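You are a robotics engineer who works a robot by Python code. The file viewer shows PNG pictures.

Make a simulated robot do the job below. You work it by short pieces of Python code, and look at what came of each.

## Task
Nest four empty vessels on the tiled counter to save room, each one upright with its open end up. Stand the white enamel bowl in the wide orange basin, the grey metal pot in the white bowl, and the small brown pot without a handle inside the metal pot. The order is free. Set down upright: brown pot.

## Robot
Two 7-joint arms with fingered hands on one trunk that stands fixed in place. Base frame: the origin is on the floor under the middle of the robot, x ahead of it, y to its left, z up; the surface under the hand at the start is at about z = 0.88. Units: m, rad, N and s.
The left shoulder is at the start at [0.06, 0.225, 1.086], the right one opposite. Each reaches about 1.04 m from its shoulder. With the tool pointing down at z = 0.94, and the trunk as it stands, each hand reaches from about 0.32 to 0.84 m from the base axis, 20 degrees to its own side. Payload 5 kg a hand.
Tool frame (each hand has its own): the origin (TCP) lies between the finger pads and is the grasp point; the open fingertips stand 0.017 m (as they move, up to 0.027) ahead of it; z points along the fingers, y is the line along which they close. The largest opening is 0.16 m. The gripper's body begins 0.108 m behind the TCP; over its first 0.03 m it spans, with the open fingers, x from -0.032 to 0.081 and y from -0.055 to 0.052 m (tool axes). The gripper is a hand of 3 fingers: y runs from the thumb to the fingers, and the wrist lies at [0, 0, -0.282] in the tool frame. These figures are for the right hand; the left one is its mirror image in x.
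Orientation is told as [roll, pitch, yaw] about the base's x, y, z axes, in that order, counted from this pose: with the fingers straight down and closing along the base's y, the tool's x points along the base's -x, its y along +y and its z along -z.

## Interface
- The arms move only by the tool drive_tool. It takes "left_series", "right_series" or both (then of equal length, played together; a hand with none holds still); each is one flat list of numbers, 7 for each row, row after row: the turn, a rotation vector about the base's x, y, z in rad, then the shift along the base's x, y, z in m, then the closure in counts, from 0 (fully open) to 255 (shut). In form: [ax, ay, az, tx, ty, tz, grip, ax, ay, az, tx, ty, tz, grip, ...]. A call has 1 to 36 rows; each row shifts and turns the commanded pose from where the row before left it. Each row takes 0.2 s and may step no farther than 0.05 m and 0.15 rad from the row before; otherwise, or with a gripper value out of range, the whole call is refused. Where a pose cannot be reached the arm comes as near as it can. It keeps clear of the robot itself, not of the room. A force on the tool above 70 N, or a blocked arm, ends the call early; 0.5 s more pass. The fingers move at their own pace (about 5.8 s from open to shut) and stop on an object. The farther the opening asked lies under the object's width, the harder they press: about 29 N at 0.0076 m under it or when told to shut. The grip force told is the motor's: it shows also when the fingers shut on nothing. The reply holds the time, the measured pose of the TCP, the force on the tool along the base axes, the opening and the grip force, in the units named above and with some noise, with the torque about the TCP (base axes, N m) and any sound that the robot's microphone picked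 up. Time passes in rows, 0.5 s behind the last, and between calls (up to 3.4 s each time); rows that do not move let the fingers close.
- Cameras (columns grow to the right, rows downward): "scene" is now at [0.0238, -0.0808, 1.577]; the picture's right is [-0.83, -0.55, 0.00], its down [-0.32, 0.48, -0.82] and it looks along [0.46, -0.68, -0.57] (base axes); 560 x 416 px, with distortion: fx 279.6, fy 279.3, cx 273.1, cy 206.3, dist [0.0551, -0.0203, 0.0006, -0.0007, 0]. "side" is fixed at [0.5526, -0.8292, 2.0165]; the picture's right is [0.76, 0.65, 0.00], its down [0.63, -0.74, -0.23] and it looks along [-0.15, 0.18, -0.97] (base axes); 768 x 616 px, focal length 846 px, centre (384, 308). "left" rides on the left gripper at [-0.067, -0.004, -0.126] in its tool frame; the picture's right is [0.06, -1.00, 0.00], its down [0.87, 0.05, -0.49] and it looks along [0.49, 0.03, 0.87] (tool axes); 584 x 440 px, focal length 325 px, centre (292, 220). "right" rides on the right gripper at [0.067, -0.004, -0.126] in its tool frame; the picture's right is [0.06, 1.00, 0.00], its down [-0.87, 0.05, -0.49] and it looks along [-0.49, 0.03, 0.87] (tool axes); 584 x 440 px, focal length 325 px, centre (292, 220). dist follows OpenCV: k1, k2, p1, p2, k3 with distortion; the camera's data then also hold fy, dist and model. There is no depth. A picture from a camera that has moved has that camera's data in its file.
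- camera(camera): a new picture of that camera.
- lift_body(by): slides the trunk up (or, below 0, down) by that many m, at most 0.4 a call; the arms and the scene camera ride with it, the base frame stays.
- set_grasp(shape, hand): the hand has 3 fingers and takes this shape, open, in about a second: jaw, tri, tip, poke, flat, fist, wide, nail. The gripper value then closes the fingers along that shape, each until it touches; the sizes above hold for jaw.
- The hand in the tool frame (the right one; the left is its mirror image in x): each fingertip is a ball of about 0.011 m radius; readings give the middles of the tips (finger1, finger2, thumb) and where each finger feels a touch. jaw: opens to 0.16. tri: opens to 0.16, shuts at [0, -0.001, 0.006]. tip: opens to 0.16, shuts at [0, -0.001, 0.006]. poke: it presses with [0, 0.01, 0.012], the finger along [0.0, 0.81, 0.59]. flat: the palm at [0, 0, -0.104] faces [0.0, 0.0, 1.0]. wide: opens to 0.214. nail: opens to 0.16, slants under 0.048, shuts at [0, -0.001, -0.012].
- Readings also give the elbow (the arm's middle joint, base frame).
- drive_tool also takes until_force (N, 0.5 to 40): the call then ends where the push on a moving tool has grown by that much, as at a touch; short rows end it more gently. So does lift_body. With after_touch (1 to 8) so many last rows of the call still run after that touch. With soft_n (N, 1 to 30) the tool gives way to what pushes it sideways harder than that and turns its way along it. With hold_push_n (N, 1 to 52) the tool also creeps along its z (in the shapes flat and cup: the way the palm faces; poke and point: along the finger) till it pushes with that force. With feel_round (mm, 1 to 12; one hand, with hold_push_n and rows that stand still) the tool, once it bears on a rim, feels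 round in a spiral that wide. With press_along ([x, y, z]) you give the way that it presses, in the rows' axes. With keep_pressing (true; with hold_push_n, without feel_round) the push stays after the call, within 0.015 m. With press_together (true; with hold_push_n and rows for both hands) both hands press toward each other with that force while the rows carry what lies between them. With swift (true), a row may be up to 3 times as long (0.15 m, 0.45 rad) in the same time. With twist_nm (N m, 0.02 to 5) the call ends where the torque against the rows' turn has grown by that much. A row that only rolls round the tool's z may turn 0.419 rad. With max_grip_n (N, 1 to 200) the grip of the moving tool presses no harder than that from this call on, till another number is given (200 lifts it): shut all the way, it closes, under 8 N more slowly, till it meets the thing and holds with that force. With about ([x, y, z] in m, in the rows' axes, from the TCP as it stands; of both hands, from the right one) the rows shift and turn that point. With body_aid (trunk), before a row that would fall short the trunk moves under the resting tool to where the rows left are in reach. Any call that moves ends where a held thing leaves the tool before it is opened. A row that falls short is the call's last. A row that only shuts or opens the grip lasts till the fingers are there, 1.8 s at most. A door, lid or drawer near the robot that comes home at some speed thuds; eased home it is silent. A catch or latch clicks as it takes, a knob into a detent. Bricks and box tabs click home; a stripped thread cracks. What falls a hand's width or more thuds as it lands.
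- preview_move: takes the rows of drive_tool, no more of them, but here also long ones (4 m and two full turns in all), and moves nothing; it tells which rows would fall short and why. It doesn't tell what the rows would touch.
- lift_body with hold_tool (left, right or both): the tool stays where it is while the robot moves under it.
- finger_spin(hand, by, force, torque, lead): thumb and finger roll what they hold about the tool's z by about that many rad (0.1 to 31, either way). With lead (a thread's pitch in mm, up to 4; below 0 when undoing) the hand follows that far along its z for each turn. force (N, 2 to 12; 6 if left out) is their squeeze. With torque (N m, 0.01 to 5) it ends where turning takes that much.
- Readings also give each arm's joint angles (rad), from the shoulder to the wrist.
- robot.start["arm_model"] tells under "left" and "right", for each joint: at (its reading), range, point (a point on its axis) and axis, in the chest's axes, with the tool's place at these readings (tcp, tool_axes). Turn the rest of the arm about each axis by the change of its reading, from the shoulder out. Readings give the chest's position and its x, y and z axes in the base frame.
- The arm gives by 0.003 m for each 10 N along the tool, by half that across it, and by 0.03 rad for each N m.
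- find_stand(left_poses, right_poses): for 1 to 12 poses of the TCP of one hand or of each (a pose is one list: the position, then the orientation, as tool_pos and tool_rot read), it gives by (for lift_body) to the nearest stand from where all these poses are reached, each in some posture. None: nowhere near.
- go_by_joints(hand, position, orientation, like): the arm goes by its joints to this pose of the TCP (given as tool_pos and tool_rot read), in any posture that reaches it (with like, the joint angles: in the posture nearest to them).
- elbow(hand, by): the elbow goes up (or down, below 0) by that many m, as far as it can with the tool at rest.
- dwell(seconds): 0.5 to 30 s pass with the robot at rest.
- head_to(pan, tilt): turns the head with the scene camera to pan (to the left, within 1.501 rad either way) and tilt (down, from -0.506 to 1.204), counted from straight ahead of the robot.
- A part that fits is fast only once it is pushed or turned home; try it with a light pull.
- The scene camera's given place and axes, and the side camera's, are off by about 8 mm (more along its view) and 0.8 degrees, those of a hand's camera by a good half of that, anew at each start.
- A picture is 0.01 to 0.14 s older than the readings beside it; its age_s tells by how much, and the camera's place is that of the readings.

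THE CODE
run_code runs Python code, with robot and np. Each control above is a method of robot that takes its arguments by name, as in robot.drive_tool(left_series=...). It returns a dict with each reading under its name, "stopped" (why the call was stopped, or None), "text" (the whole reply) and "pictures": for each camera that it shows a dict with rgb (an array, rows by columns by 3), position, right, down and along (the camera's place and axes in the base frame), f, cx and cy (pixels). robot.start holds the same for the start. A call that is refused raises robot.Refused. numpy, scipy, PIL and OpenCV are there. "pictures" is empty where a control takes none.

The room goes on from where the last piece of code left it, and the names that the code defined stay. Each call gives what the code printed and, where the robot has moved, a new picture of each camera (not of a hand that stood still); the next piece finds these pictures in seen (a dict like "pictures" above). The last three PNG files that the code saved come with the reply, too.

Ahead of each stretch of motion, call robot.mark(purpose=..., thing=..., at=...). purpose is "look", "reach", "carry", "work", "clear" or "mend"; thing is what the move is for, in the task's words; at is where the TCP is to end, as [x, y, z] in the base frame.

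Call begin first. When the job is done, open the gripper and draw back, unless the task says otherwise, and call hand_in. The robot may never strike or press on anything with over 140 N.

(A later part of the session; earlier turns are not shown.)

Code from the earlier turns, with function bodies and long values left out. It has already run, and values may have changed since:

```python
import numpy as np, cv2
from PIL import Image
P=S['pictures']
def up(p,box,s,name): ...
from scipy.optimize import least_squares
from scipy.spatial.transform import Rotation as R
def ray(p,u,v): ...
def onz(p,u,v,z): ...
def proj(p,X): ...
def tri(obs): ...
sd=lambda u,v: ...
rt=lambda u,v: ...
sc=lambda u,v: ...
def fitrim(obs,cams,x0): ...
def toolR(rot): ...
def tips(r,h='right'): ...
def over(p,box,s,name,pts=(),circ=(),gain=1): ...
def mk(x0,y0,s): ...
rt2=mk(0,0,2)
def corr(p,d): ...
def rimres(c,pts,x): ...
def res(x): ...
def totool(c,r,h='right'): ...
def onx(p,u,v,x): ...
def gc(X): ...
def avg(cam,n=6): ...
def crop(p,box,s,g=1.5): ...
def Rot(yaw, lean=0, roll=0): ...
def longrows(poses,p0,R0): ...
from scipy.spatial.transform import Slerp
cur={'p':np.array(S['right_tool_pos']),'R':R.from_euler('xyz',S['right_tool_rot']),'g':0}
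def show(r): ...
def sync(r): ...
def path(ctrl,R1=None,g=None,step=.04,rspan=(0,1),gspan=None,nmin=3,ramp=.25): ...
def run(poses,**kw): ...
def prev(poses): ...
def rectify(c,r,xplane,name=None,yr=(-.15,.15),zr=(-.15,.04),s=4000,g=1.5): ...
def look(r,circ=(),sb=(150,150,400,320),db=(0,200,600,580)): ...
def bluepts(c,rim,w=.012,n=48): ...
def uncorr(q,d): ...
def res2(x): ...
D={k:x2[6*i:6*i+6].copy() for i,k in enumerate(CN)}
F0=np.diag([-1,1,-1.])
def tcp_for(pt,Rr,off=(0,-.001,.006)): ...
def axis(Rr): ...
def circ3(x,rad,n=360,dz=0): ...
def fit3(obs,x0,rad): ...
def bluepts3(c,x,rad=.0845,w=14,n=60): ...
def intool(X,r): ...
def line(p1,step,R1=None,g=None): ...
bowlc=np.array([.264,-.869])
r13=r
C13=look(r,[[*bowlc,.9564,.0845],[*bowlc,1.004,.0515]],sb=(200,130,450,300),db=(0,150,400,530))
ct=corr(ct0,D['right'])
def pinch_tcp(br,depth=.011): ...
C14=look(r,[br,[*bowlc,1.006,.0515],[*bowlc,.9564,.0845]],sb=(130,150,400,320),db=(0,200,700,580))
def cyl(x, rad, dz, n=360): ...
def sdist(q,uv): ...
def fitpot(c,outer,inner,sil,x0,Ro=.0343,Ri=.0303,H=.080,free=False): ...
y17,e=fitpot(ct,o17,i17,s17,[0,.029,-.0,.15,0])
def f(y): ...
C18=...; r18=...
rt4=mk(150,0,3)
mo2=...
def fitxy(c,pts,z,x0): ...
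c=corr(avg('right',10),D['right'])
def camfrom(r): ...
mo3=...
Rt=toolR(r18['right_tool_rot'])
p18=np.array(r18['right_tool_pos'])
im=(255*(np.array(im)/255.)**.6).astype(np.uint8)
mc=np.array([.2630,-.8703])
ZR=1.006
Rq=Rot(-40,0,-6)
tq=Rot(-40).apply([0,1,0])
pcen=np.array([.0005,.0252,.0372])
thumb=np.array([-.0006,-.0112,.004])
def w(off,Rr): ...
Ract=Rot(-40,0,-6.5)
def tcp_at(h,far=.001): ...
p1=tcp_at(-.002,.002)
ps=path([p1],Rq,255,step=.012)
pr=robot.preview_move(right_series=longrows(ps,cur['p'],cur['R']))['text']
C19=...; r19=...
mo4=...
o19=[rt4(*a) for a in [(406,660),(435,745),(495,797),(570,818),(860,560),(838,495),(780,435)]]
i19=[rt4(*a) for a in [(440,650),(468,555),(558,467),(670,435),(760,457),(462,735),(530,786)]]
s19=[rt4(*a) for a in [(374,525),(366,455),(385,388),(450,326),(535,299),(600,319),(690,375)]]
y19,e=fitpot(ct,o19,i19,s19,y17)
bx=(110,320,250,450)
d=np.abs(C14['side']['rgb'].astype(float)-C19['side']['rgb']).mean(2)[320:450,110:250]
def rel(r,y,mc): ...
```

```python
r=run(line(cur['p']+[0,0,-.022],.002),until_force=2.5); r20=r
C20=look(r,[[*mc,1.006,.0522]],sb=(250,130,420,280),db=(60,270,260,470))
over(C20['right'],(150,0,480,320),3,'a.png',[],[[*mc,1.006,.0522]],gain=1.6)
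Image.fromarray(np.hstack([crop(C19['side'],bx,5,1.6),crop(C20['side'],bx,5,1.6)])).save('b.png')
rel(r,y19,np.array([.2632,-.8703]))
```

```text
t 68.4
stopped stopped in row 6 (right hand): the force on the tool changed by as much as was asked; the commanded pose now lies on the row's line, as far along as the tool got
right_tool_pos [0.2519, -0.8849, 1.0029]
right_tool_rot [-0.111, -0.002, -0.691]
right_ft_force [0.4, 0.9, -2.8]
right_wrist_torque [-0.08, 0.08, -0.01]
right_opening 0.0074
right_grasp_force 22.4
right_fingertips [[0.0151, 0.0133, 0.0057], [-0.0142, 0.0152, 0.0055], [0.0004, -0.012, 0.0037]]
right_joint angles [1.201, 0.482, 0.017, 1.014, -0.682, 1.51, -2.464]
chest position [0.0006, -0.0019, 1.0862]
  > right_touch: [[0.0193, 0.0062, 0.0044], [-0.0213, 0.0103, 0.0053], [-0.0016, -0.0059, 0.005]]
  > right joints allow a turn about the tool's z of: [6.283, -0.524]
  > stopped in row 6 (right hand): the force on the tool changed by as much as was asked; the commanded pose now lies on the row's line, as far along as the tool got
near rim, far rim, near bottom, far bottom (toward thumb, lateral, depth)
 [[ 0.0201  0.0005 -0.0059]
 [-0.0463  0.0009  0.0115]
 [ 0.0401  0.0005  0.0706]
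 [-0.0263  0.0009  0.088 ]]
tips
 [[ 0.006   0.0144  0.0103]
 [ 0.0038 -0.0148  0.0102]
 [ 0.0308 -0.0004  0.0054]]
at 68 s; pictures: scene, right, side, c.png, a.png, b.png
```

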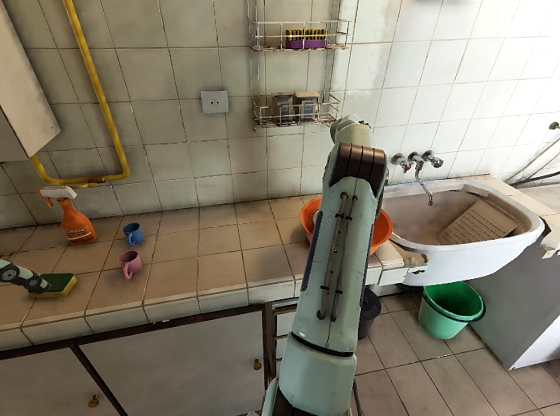

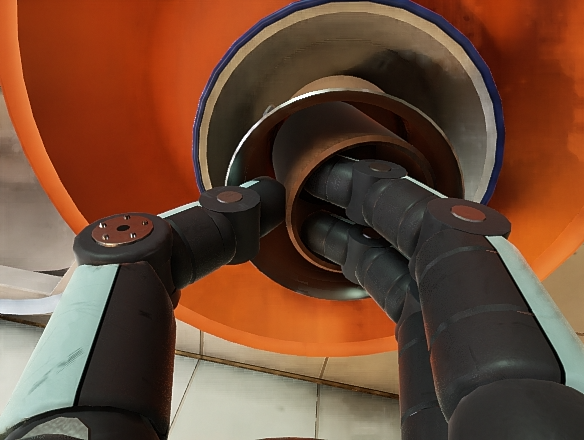

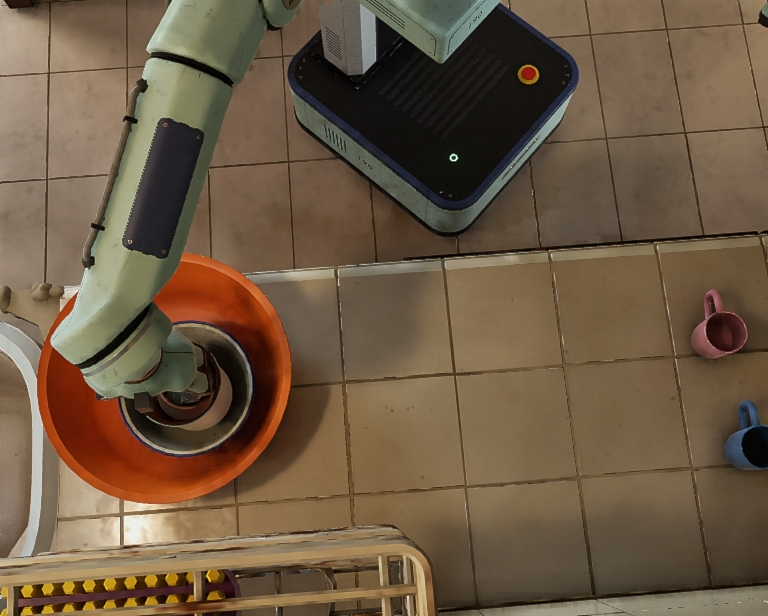

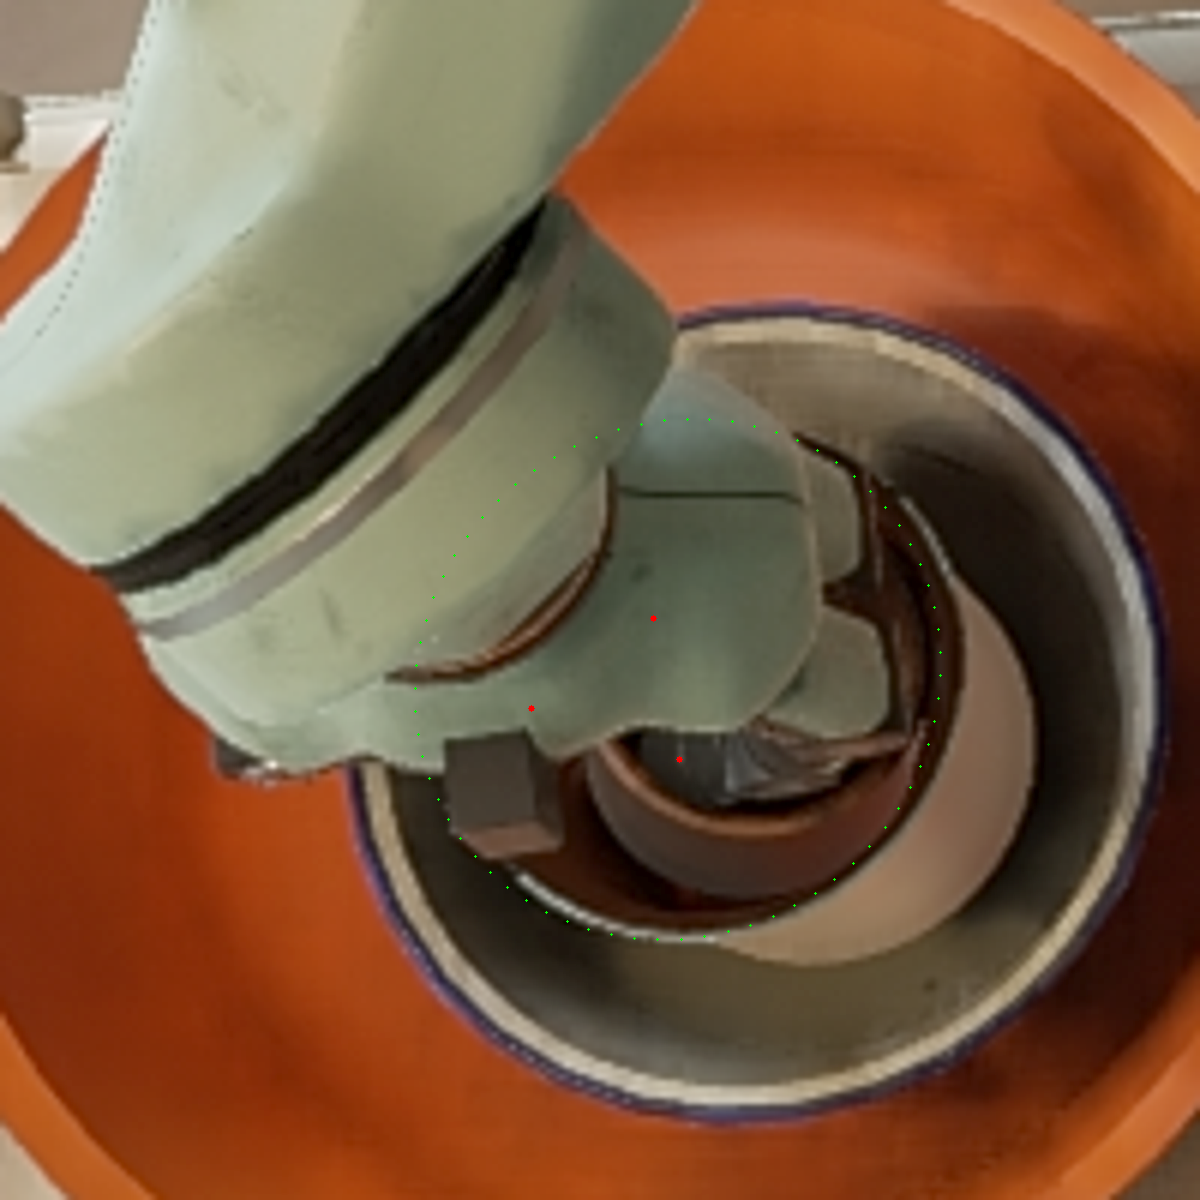

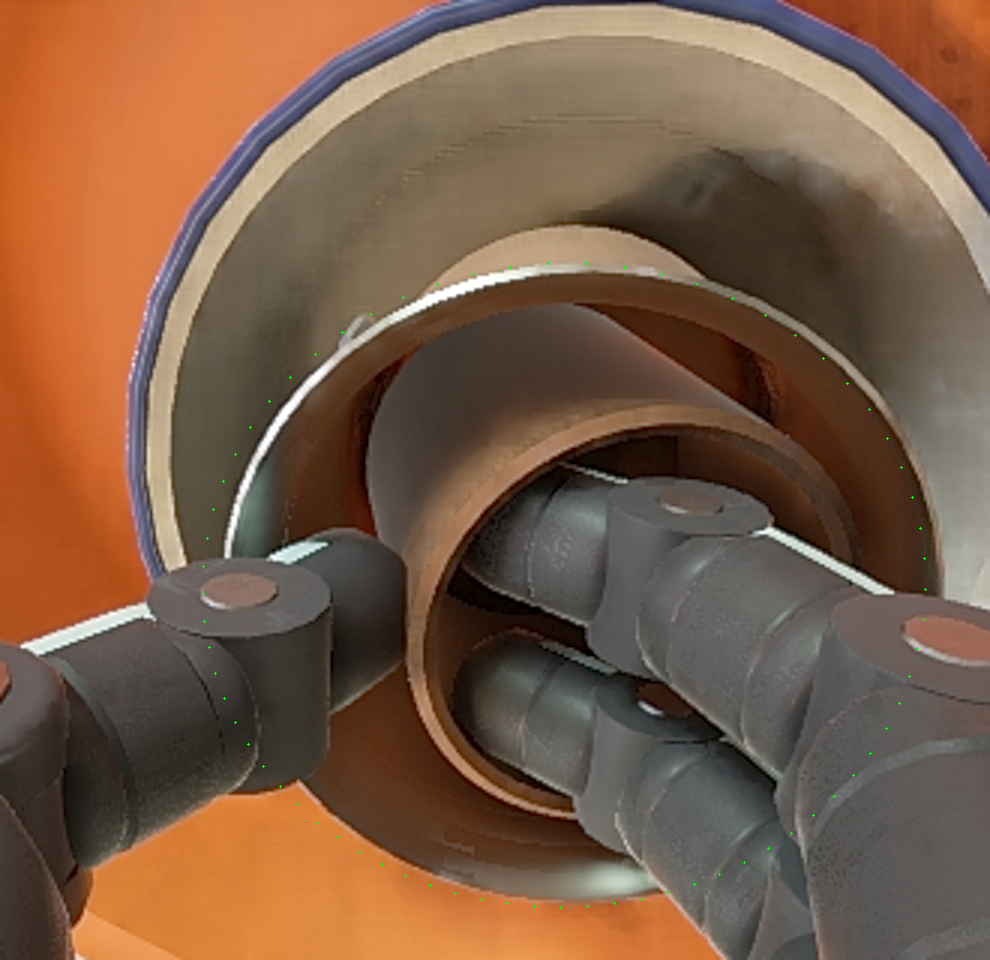

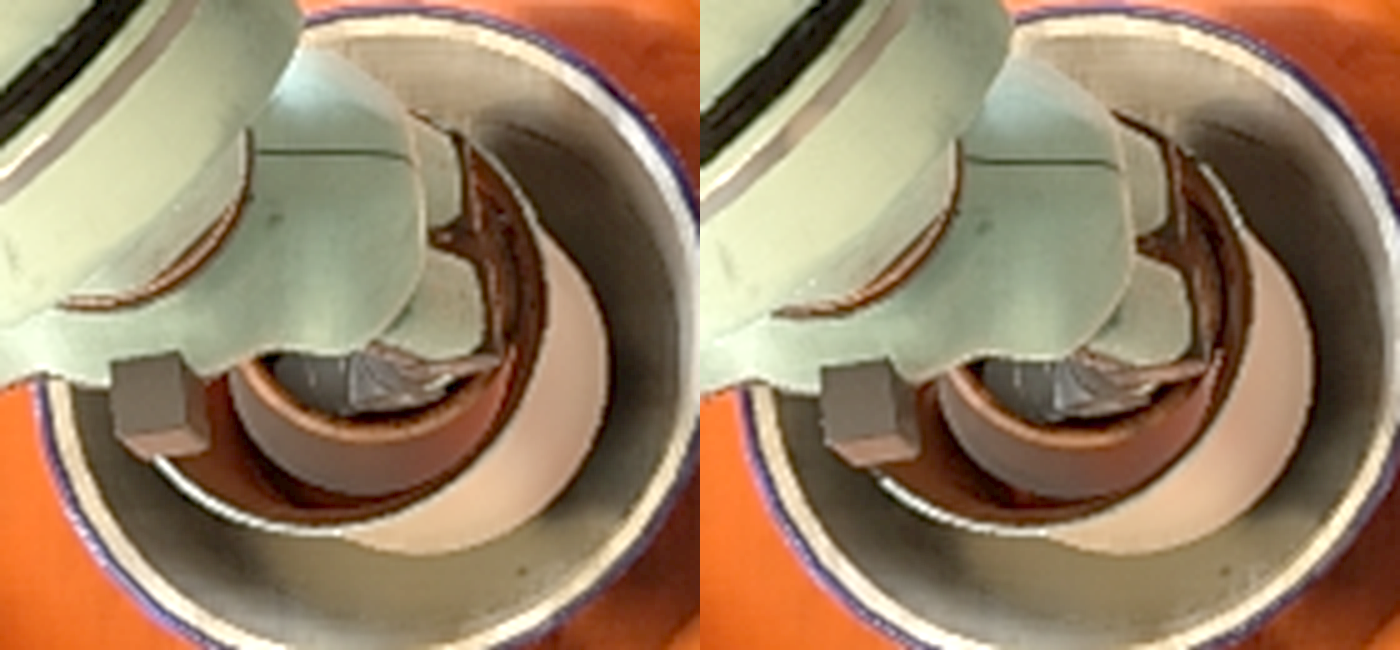

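```python
import math
def sim(mu_w,mu_t,k_t=6700,roll=0,dz=0,Rin=.045,rise=0,T=3.0,log=False):
    # 2D: x toward thumb side, z up, origin at metal pot's floor centre; angle ccw
    dt=1e-4; Ro=.0343; H=.080; hc=.037; mb=.44; Ib=4.7e-4; Hm=.114; mm=.09; Im=2.2e-4; hm=.047
    th=math.radians(14.7); c,s=math.cos(th),math.sin(th)
    fr=(-Rin,Hm-.0115); B=[fr[0]+Ro*c+(H-hc)*s, fr[1]+Ro*s-(H-hc)*c, th,0,0,0]; M=[0,hm,0,0,0,0]
    pen=22/k_t
    def bw(Q,x,z): c,s=math.cos(Q[2]),math.sin(Q[2]); return (Q[0]+c*x-s*z,Q[1]+s*x+c*z)
    T0=bw(B,Ro+.011-pen,H-hc-.0125); F0_=bw(B,.0217-.011+pen,H-hc-.010)
    sl0=math.radians(22.4); rb=((Rin-T0[0])*math.cos(sl0)-(Hm-T0[1])*math.sin(sl0))+.0002
    st={}; prevT=T0;prevF=F0_;prevg=0; vmax=0; trel=None; L=[]
    for i in range(int(T/dt)):
        t=i*dt; cl=lambda a,b:min(1,max(0,(t-a)/(b-a)))
        g=math.radians(roll)*cl(.3,.8); op=(2*pen+.003)*cl(1.,1.+(2*pen+.003)/.028)
        Tx=T0[0]+.0019*cl(1,1.3)-.0001*roll*cl(.3,.8); Tz=T0[1]+dz*cl(.3,.8)+rise*cl(1,1.4)+.03*cl(2.,2.8)
        dx,dz_=F0_[0]-T0[0]-op*.99,F0_[1]-T0[1]-op*.11; cg,sg=math.cos(g),math.sin(g)
        Tp=(Tx,Tz);Fp=(Tx+cg*dx-sg*dz_,Tz+sg*dx+cg*dz_); wg=(g-prevg)/dt; prevg=g
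        TH=[Tp[0],Tp[1],0,(Tp[0]-prevT[0])/dt,(Tp[1]-prevT[1])/dt,wg]; FI=[Fp[0],Fp[1],0,(Fp[0]-prevF[0])/dt,(Fp[1]-prevF[1])/dt,wg]; prevT,prevF=Tp,Fp
        fb=[0,-mb*9.81,0]; fm=[0,-mm*9.81,0]; fz=[0,0,0]; W=[0]*6
        def con(key,A,fa,Bd,fbd,p,n,d,k,kt,cn,mu):  # n: force direction on A
            if d<=0: st.pop(key,None); return 0
            vx=A[3]-A[5]*(p[1]-A[1])-Bd[3]+Bd[5]*(p[1]-Bd[1]); vz=A[4]+A[5]*(p[0]-A[0])-Bd[4]-Bd[5]*(p[0]-Bd[0])
            N=max(0,k*d-cn*(vx*n[0]+vz*n[1])); vt=-vx*n[1]+vz*n[0]
            e=st.get(key,0)+vt*dt; e=max(-mu*N/kt,min(mu*N/kt,e)); st[key]=e; f=max(-mu*N,min(mu*N,-kt*e-cn*.5*vt))
            X=N*n[0]-f*n[1]; Z=N*n[1]+f*n[0]
            fa[0]+=X;fa[1]+=Z;fa[2]+=(p[0]-A[0])*Z-(p[1]-A[1])*X; fbd[0]-=X;fbd[1]-=Z;fbd[2]-=(p[0]-Bd[0])*Z-(p[1]-Bd[1])*X
            return N
        c,s=math.cos(B[2]),math.sin(B[2]); cm,sm=math.cos(M[2]),math.sin(M[2]); Nh=0
        for key,Q,xw in (('t',TH,Ro),('f',FI,.0217)):
            lx=c*(Q[0]-B[0])+s*(Q[1]-B[1]); lz=-s*(Q[0]-B[0])+c*(Q[1]-B[1]); p=bw(B,xw,min(lz,H-hc))
            ex,ez=p[0]-Q[0],p[1]-Q[1]; dd=math.hypot(ex,ez)
            Nh+=con(key,B,fb,Q,fz,p,(ex/dd,ez/dd),.011-dd,k_t,4000,30,mu_t*(1.4 if key=='f' else 1))
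        sl=sl0-g-op*5; p=bw(M,Rin,Hm-hm); a=(math.sin(sl),math.cos(sl)); u=max(0,(p[0]-Tx)*a[0]+(p[1]-Tz)*a[1]); ex,ez=p[0]-Tx-u*a[0],p[1]-Tz-u*a[1]; dd=math.hypot(ex,ez)
        con('tb',M,fm,TH,fz,p,(ex/dd,ez/dd),rb-dd,k_t,4000,20,mu_t)
        for j,(x_,z_) in enumerate(((-Ro,-hc),(Ro,-hc),(-Ro,H-hc),(Ro,H-hc))):
            p=bw(B,x_,z_); lx=cm*(p[0]-M[0])+sm*(p[1]-M[1]); lz=-sm*(p[0]-M[0])+cm*(p[1]-M[1])+hm
            if lz<Hm:
                sg_=1 if lx>0 else -1; con((j,0),B,fb,M,fm,p,(-sg_*cm,-sg_*sm),abs(lx)-Rin,3e4,3e4,60,mu_w)
            if j<2: con((j,1),B,fb,M,fm,p,(-sm,cm),-lz,3e4,3e4,100,mu_w)
        for j,x_ in enumerate((-.046,.046)):
            p=bw(M,x_,-hm); con(('m',j),M,fm,W,fz,p,(0,1),-p[1],3e4,3e4,80,.3)
        for Q,f,m,I in ((B,fb,mb,Ib),(M,fm,mm,Im)):
            Q[3]+=f[0]/m*dt;Q[4]+=f[1]/m*dt;Q[5]+=f[2]/I*dt
            for k in range(3): Q[k]+=Q[3+k]*dt
        vmax=max(vmax,-B[4])
        if trel is None and Nh==0: trel=(round(t,2),round(math.degrees(B[2])))
    return 'end%3.0f/m%2.0f v%.2f rel%s'%(math.degrees(B[2]),math.degrees(M[2]),vmax,trel)
for nm,kw in [('as is',{}),('roll5',dict(roll=5)),('rise4',dict(rise=.004)),('roll3',dict(roll=3))]:
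    print(nm)
    for mt in (.6,1.0):
        print('  mu_t',mt,[sim(mw,mt,**kw) for mw in (.3,.5,.7,.9)])
```

```text
as is
  mu_t 0.6 ['end -0/m-0 v0.66 rel(2.06, 16)', 'end -0/m-0 v0.69 rel(2.08, 14)', 'end -0/m-0 v0.70 rel(2.08, 13)', 'end  0/m 0 v0.71 rel(2.08, 12)']
  mu_t 1.0 ['end -0/m-0 v0.65 rel(2.42, 28)', 'end  0/m 0 v0.75 rel(2.7, 37)', 'end  0/m 0 v0.76 rel(2.7, 37)', 'end  0/m 0 v0.76 rel(2.7, 37)']
roll5
  mu_t 0.6 ['end -0/m-0 v0.61 rel(1.23, 18)', 'end -0/m-0 v0.65 rel(1.26, 14)', 'end  0/m 0 v0.66 rel(1.27, 12)', 'end  0/m 0 v0.68 rel(1.27, 10)']
  mu_t 1.0 ['end -0/m-0 v0.60 rel(1.25, 18)', 'end -0/m-0 v0.62 rel(2.08, 16)', 'end  0/m 0 v0.64 rel(2.12, 13)', 'end  0/m 0 v0.68 rel(2.12, 12)']
rise4
  mu_t 0.6 ['end -0/m-0 v0.68 rel(1.25, 16)', 'end -0/m-0 v0.71 rel(1.27, 13)', 'end  0/m 0 v0.72 rel(1.28, 11)', 'end  0/m 0 v0.73 rel(1.29, 10)']
  mu_t 1.0 ['end  0/m 0 v0.68 rel(2.42, 31)', 'end  0/m 0 v0.75 rel(2.58, 37)', 'end  0/m 0 v0.75 rel(2.58, 36)', 'end  0/m 0 v0.76 rel(2.58, 36)']
roll3
  mu_t 0.6 ['end -0/m-0 v0.62 rel(1.25, 17)', 'end  0/m 0 v0.65 rel(1.28, 11)', 'end  0/m 0 v0.69 rel(1.29, 9)', 'end  0/m 0 v0.54 rel(1.3, 7)']
  mu_t 1.0 ['end -0/m-0 v0.60 rel(1.28, 18)', 'end  0/m 0 v0.67 rel(2.47, 29)', 'end  0/m 0 v0.69 rel(2.47, 29)', 'end  0/m 0 v0.70 rel(2.48, 29)']
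at 68 s; pictures: none, as the robot has not moved
```

```python
cur['R']=Rq
Rz=Rot(-40,0,-11)
tw=cur['p']+w(thumb,Rq)
p2=tw+.0005*tq-w(thumb,Rz)
sl=Slerp([0,1],R.concatenate([Rq,Rz]))
ps=[(cur['p']+(p2-cur['p'])*u,sl(u),255) for u in (.3,.7,1.)]
ps+=[(p2+.003*tq,Rz,230),(p2+.0052*tq,Rz,230),(p2+.0052*tq,Rz,230),(p2+.0052*tq,Rz,230)]
r=run(ps); r21=r
C21=look(r,[[*mc,1.006,.0522]],sb=(250,130,420,280),db=(60,270,260,470))
over(C21['right'],(150,0,480,320),3,'a.png',[],[[*mc,1.006,.0522]],gain=1.6)
Image.fromarray(np.hstack([crop(C20['side'],bx,5,1.6),crop(C21['side'],bx,5,1.6)])).save('b.png')
```

```text
t 70.3
stopped None
right_tool_pos [0.2539, -0.8805, 1.0024]
right_tool_rot [-0.196, -0.002, -0.693]
right_ft_force [-0.7, -0.6, -0.5]
right_wrist_torque [0.0, -0.02, 0.03]
right_opening 0.0159
right_grasp_force 0.0
right_fingertips [[0.0149, 0.0174, 0.0056], [-0.0155, 0.017, 0.0065], [-0.0002, -0.0167, 0.0044]]
right_joint angles [1.143, 0.436, -0.007, 1.124, -0.737, 1.4, -2.337]
chest position [0.0005, -0.0017, 1.0863]
  > right_mean force: [0.08, -0.07, -0.54]
  > right joints allow a turn about the tool's z of: [6.283, -0.698]
at 70 s; pictures: scene, right, side, c.png, a.png, b.png
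```

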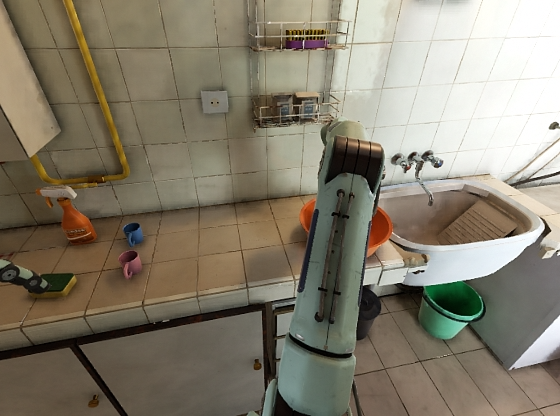

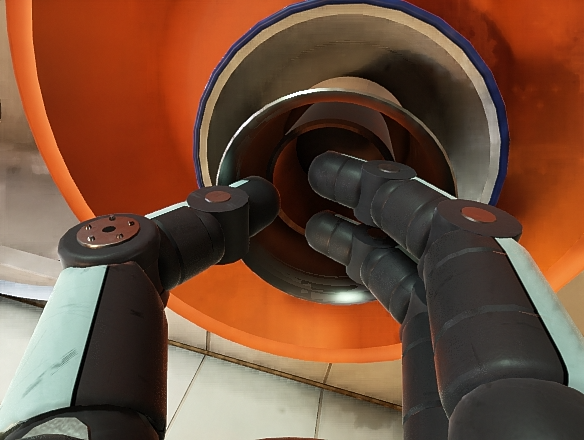

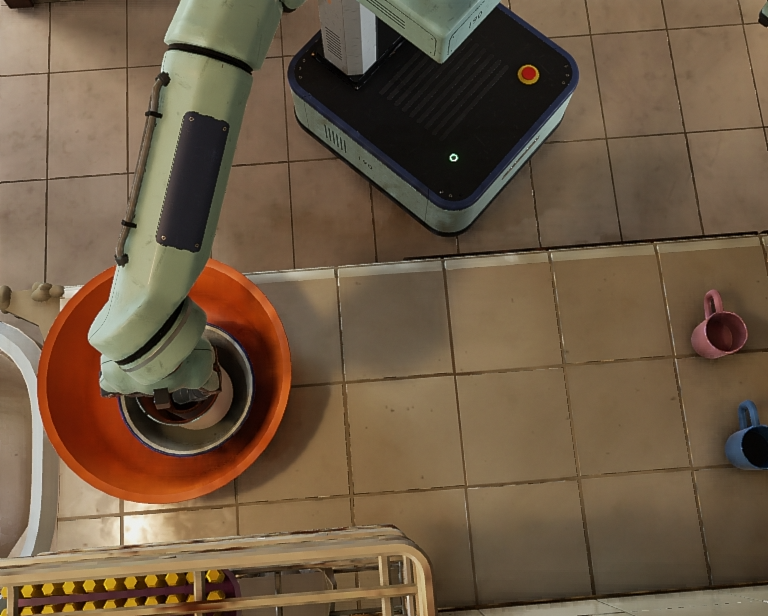

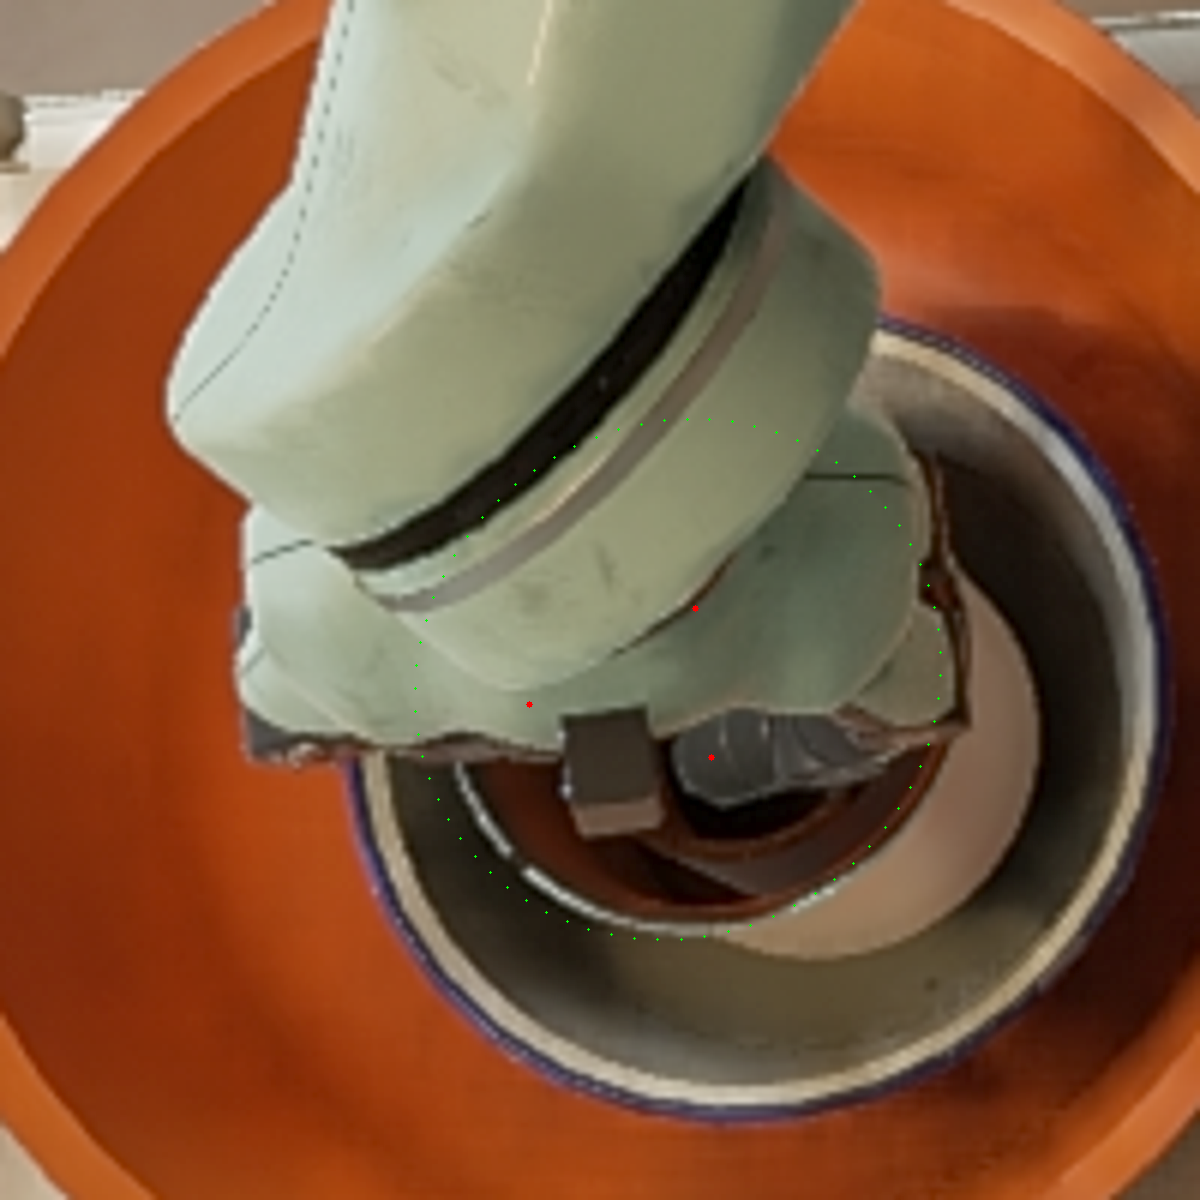

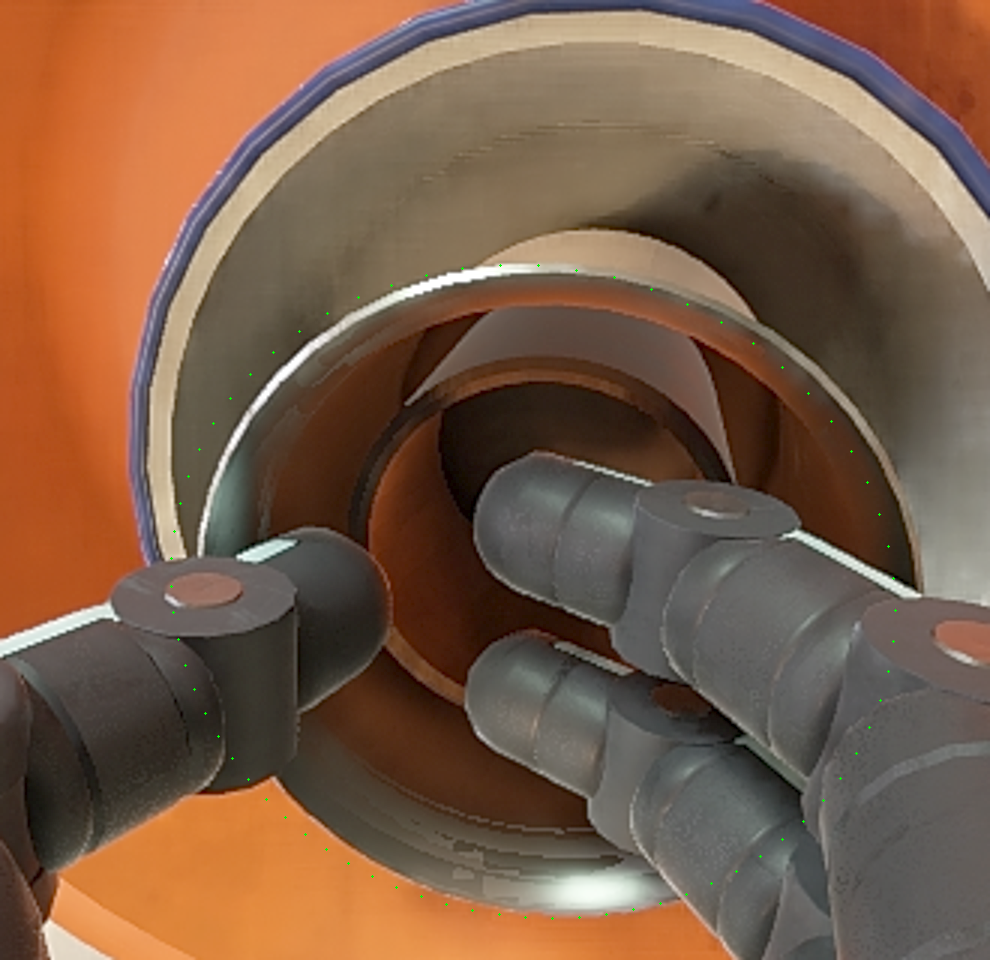

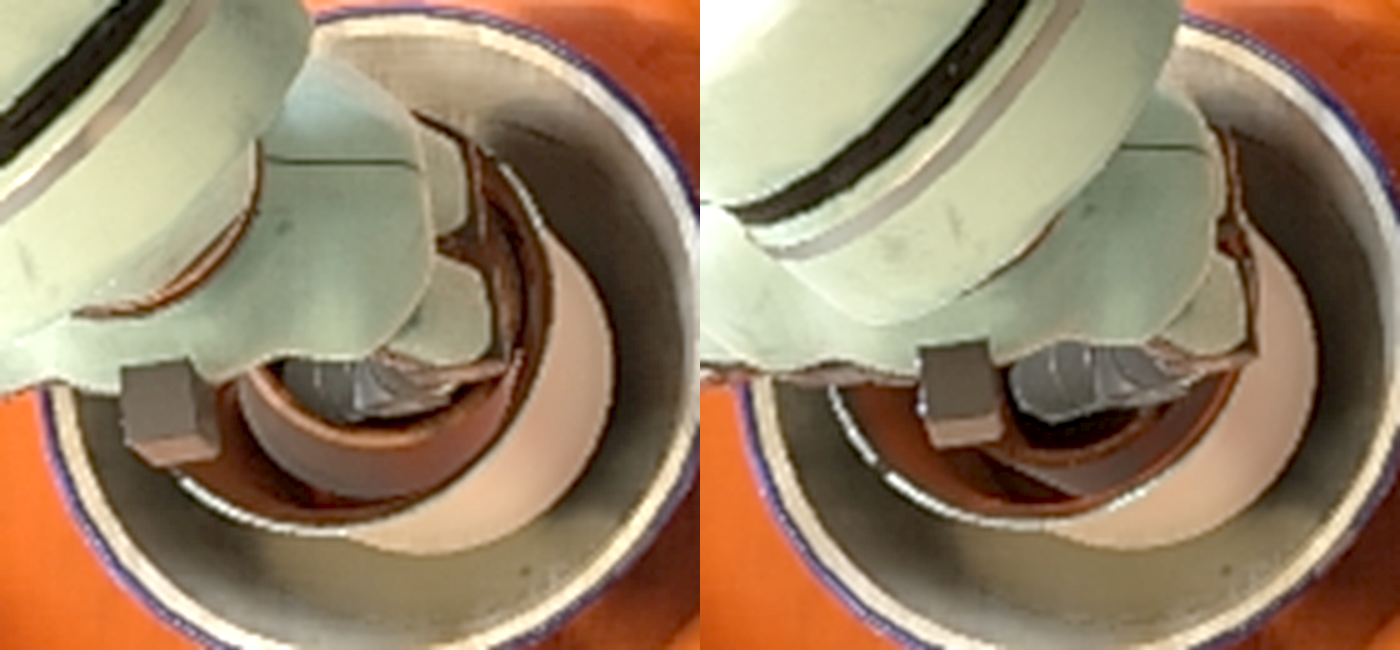

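```python
o21=[rt4(*a) for a in [(348,525),(365,460),(405,403),(470,368),(545,356),(620,371),(690,415),(385,650),(420,683),(462,708)]]
i21=[rt4(*a) for a in [(367,530),(385,470),(440,410),(545,382),(640,410),(700,470),(392,625),(425,662),(462,688)]]
s21=[rt4(*a) for a in [(440,360),(488,313),(692,340),(715,400),(730,460)]]
y21,e=fitpot(ct,o21,i21,s21,[0,.02,.03,-.19,0]); Rt=toolR(r21['right_tool_rot'])
ax=Rt@R.from_rotvec([y21[3],y21[4],0]).apply([0,0,1]); tilt=np.degrees(np.arccos(-ax[2]))
print('rim centre',Rt@y21[:3]+r21['right_tool_pos'],'tilt',tilt,e)
if tilt<4:
    end=[.40,-.62,1.13]
    robot.mark(purpose='clear',thing='small brown pot',at=end)
    p=cur['p'].copy()
    pre=[(p+[0,0,.006],Rz,230),(p+[0,0,.02],Rz,230),(p+[0,0,.042],Rz,230)]
    ctrl=np.array([p+[0,0,.042],p+[.005,.01,.125],end]); Re=Rot(-45); sl=Slerp([0,1],R.concatenate([Rz,Re]))
    us=[.13,.26,.38,.49,.59,.68,.765,.84,.9,.945,.977,.994,1]
    ps=pre+[((1-u)**2*ctrl[0]+2*u*(1-u)*ctrl[1]+u*u*ctrl[2],sl(u),0) for u in us]
    prev(ps); r=run(ps); r22=r
```

```text
rim centre [ 0.2621 -0.869   0.9755] tilt 0.41187518201954826 0.3207827961706708
16 every row is in reach
right fingertips at the last pose, as now bent (base frame): [[0.401, -0.598, 1.124], [0.423, -0.618, 1.124], [0.388, -0.632, 1.126]]
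t 74.5
stopped None
right_tool_pos [0.4008, -0.6189, 1.1302]
right_tool_rot [-0.008, -0.006, -0.777]
right_ft_force [0.7, -0.2, 0.1]
right_wrist_torque [0.02, 0.0, -0.01]
right_opening 0.1592
right_grasp_force 0.1
right_fingertips [[0.0148, 0.0907, 0.006], [-0.0144, 0.0912, 0.0055], [-0.0002, -0.0929, 0.0049]]
right_joint angles [0.75, 0.086, 0.119, 1.471, -0.799, 1.646, -1.895]
chest position [0.0005, -0.0016, 1.0863]
  > right joints allow a turn about the tool's z of: [4.887, -1.047]
at 75 s; pictures: scene, right, side
```

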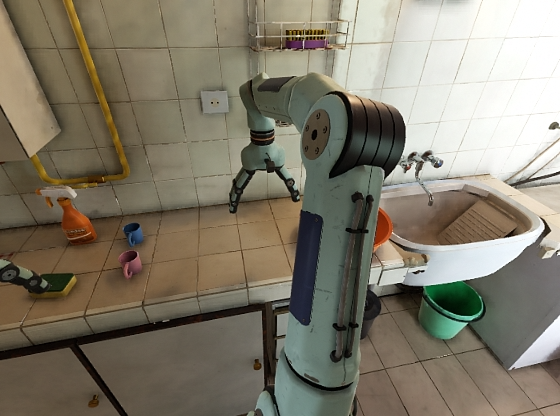

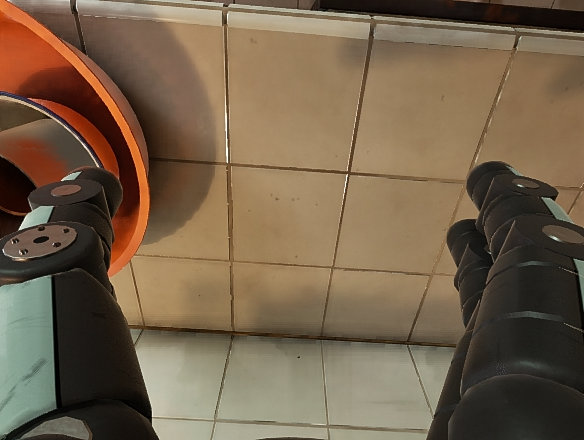

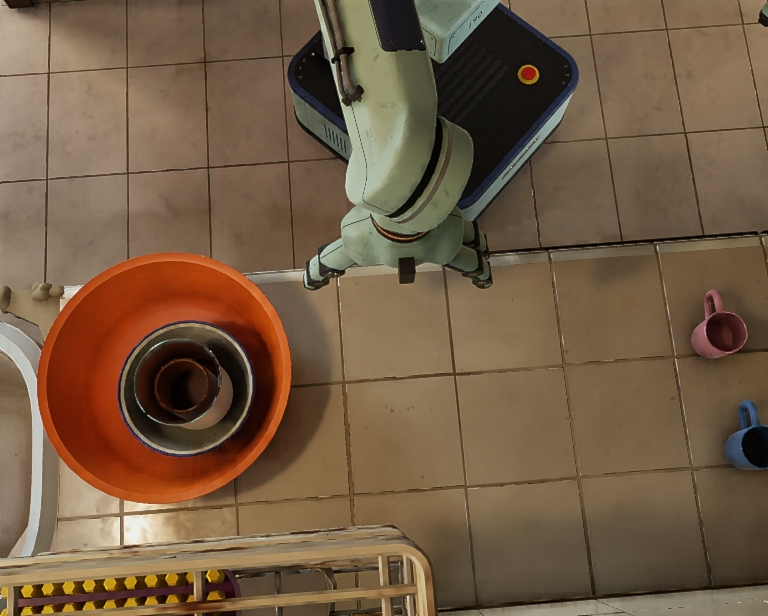

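```python
cs_=corr(avg('side',4),D['side'])
over(cs_,(105,310,265,470),7,'a.png',[],[[.2665,-.8648,1.006,.0518],[.2665,-.8648,.892,.0465],[.2635,-.868,.974,.0343],[.2645,-.868,.9564,.0845]],gain=1.8)
Image.fromarray(np.hstack([P['scene']['rgb'],avg('scene',2)['rgb']])).save('b.png')
```

```text
at 75 s; pictures: a.png, b.png
```

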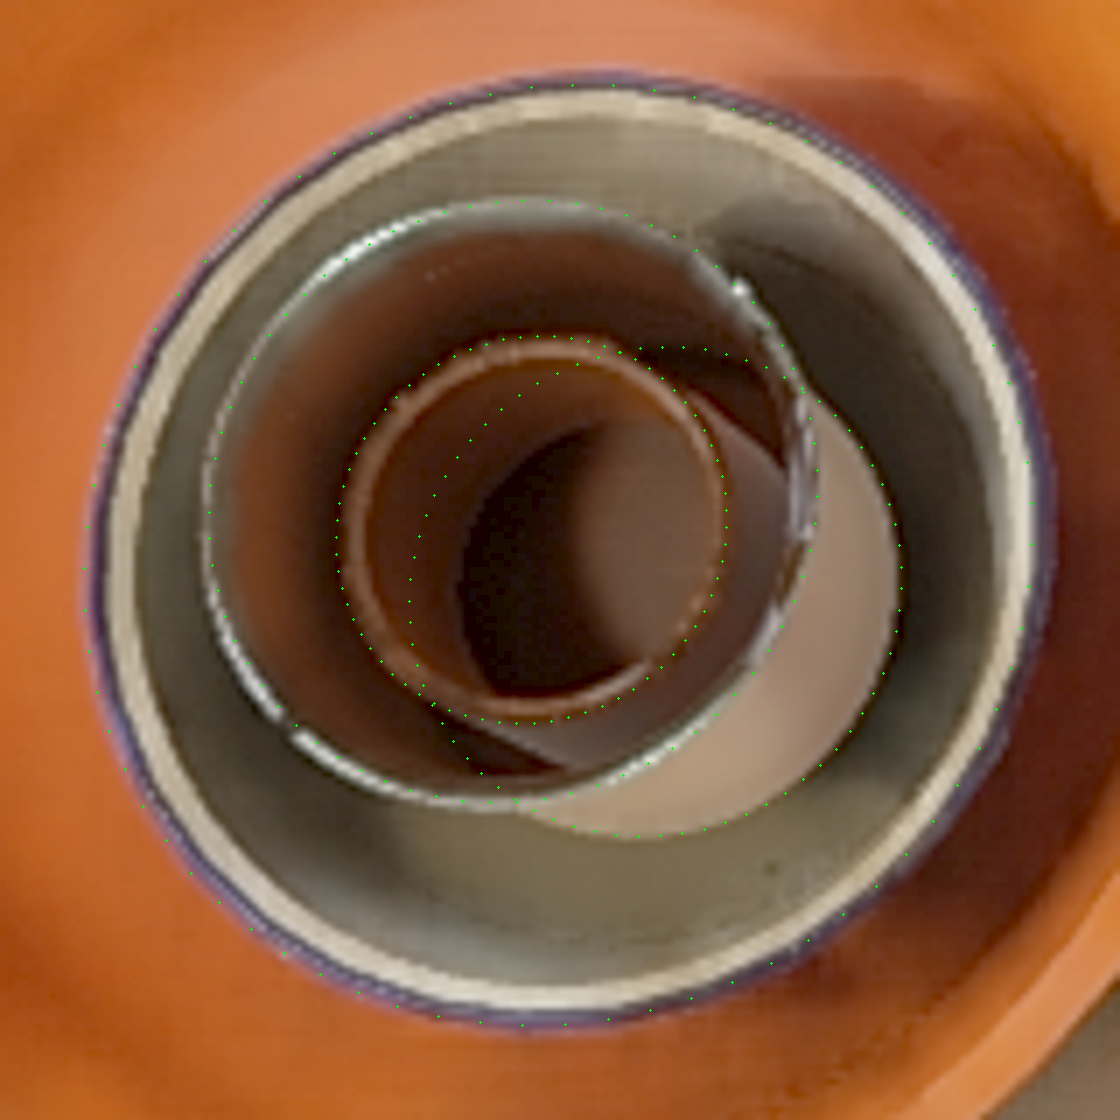

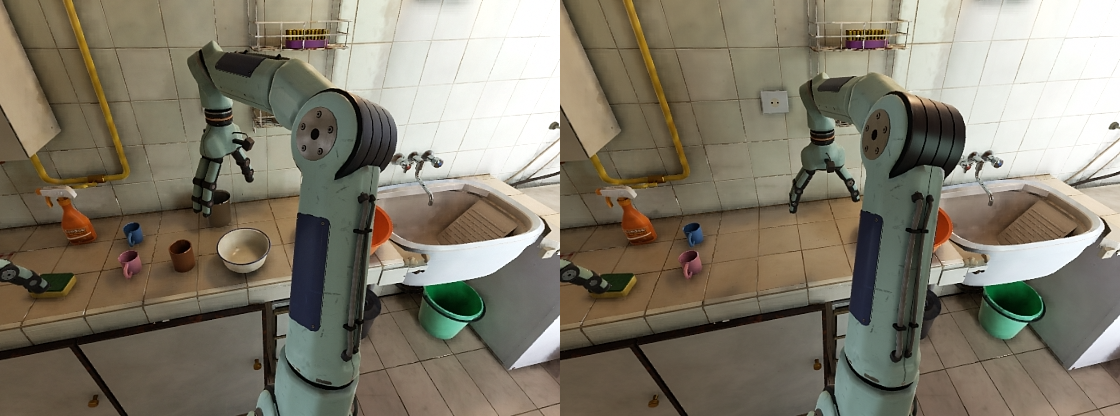

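Request:
hand_in()

```text
Handed in.
```

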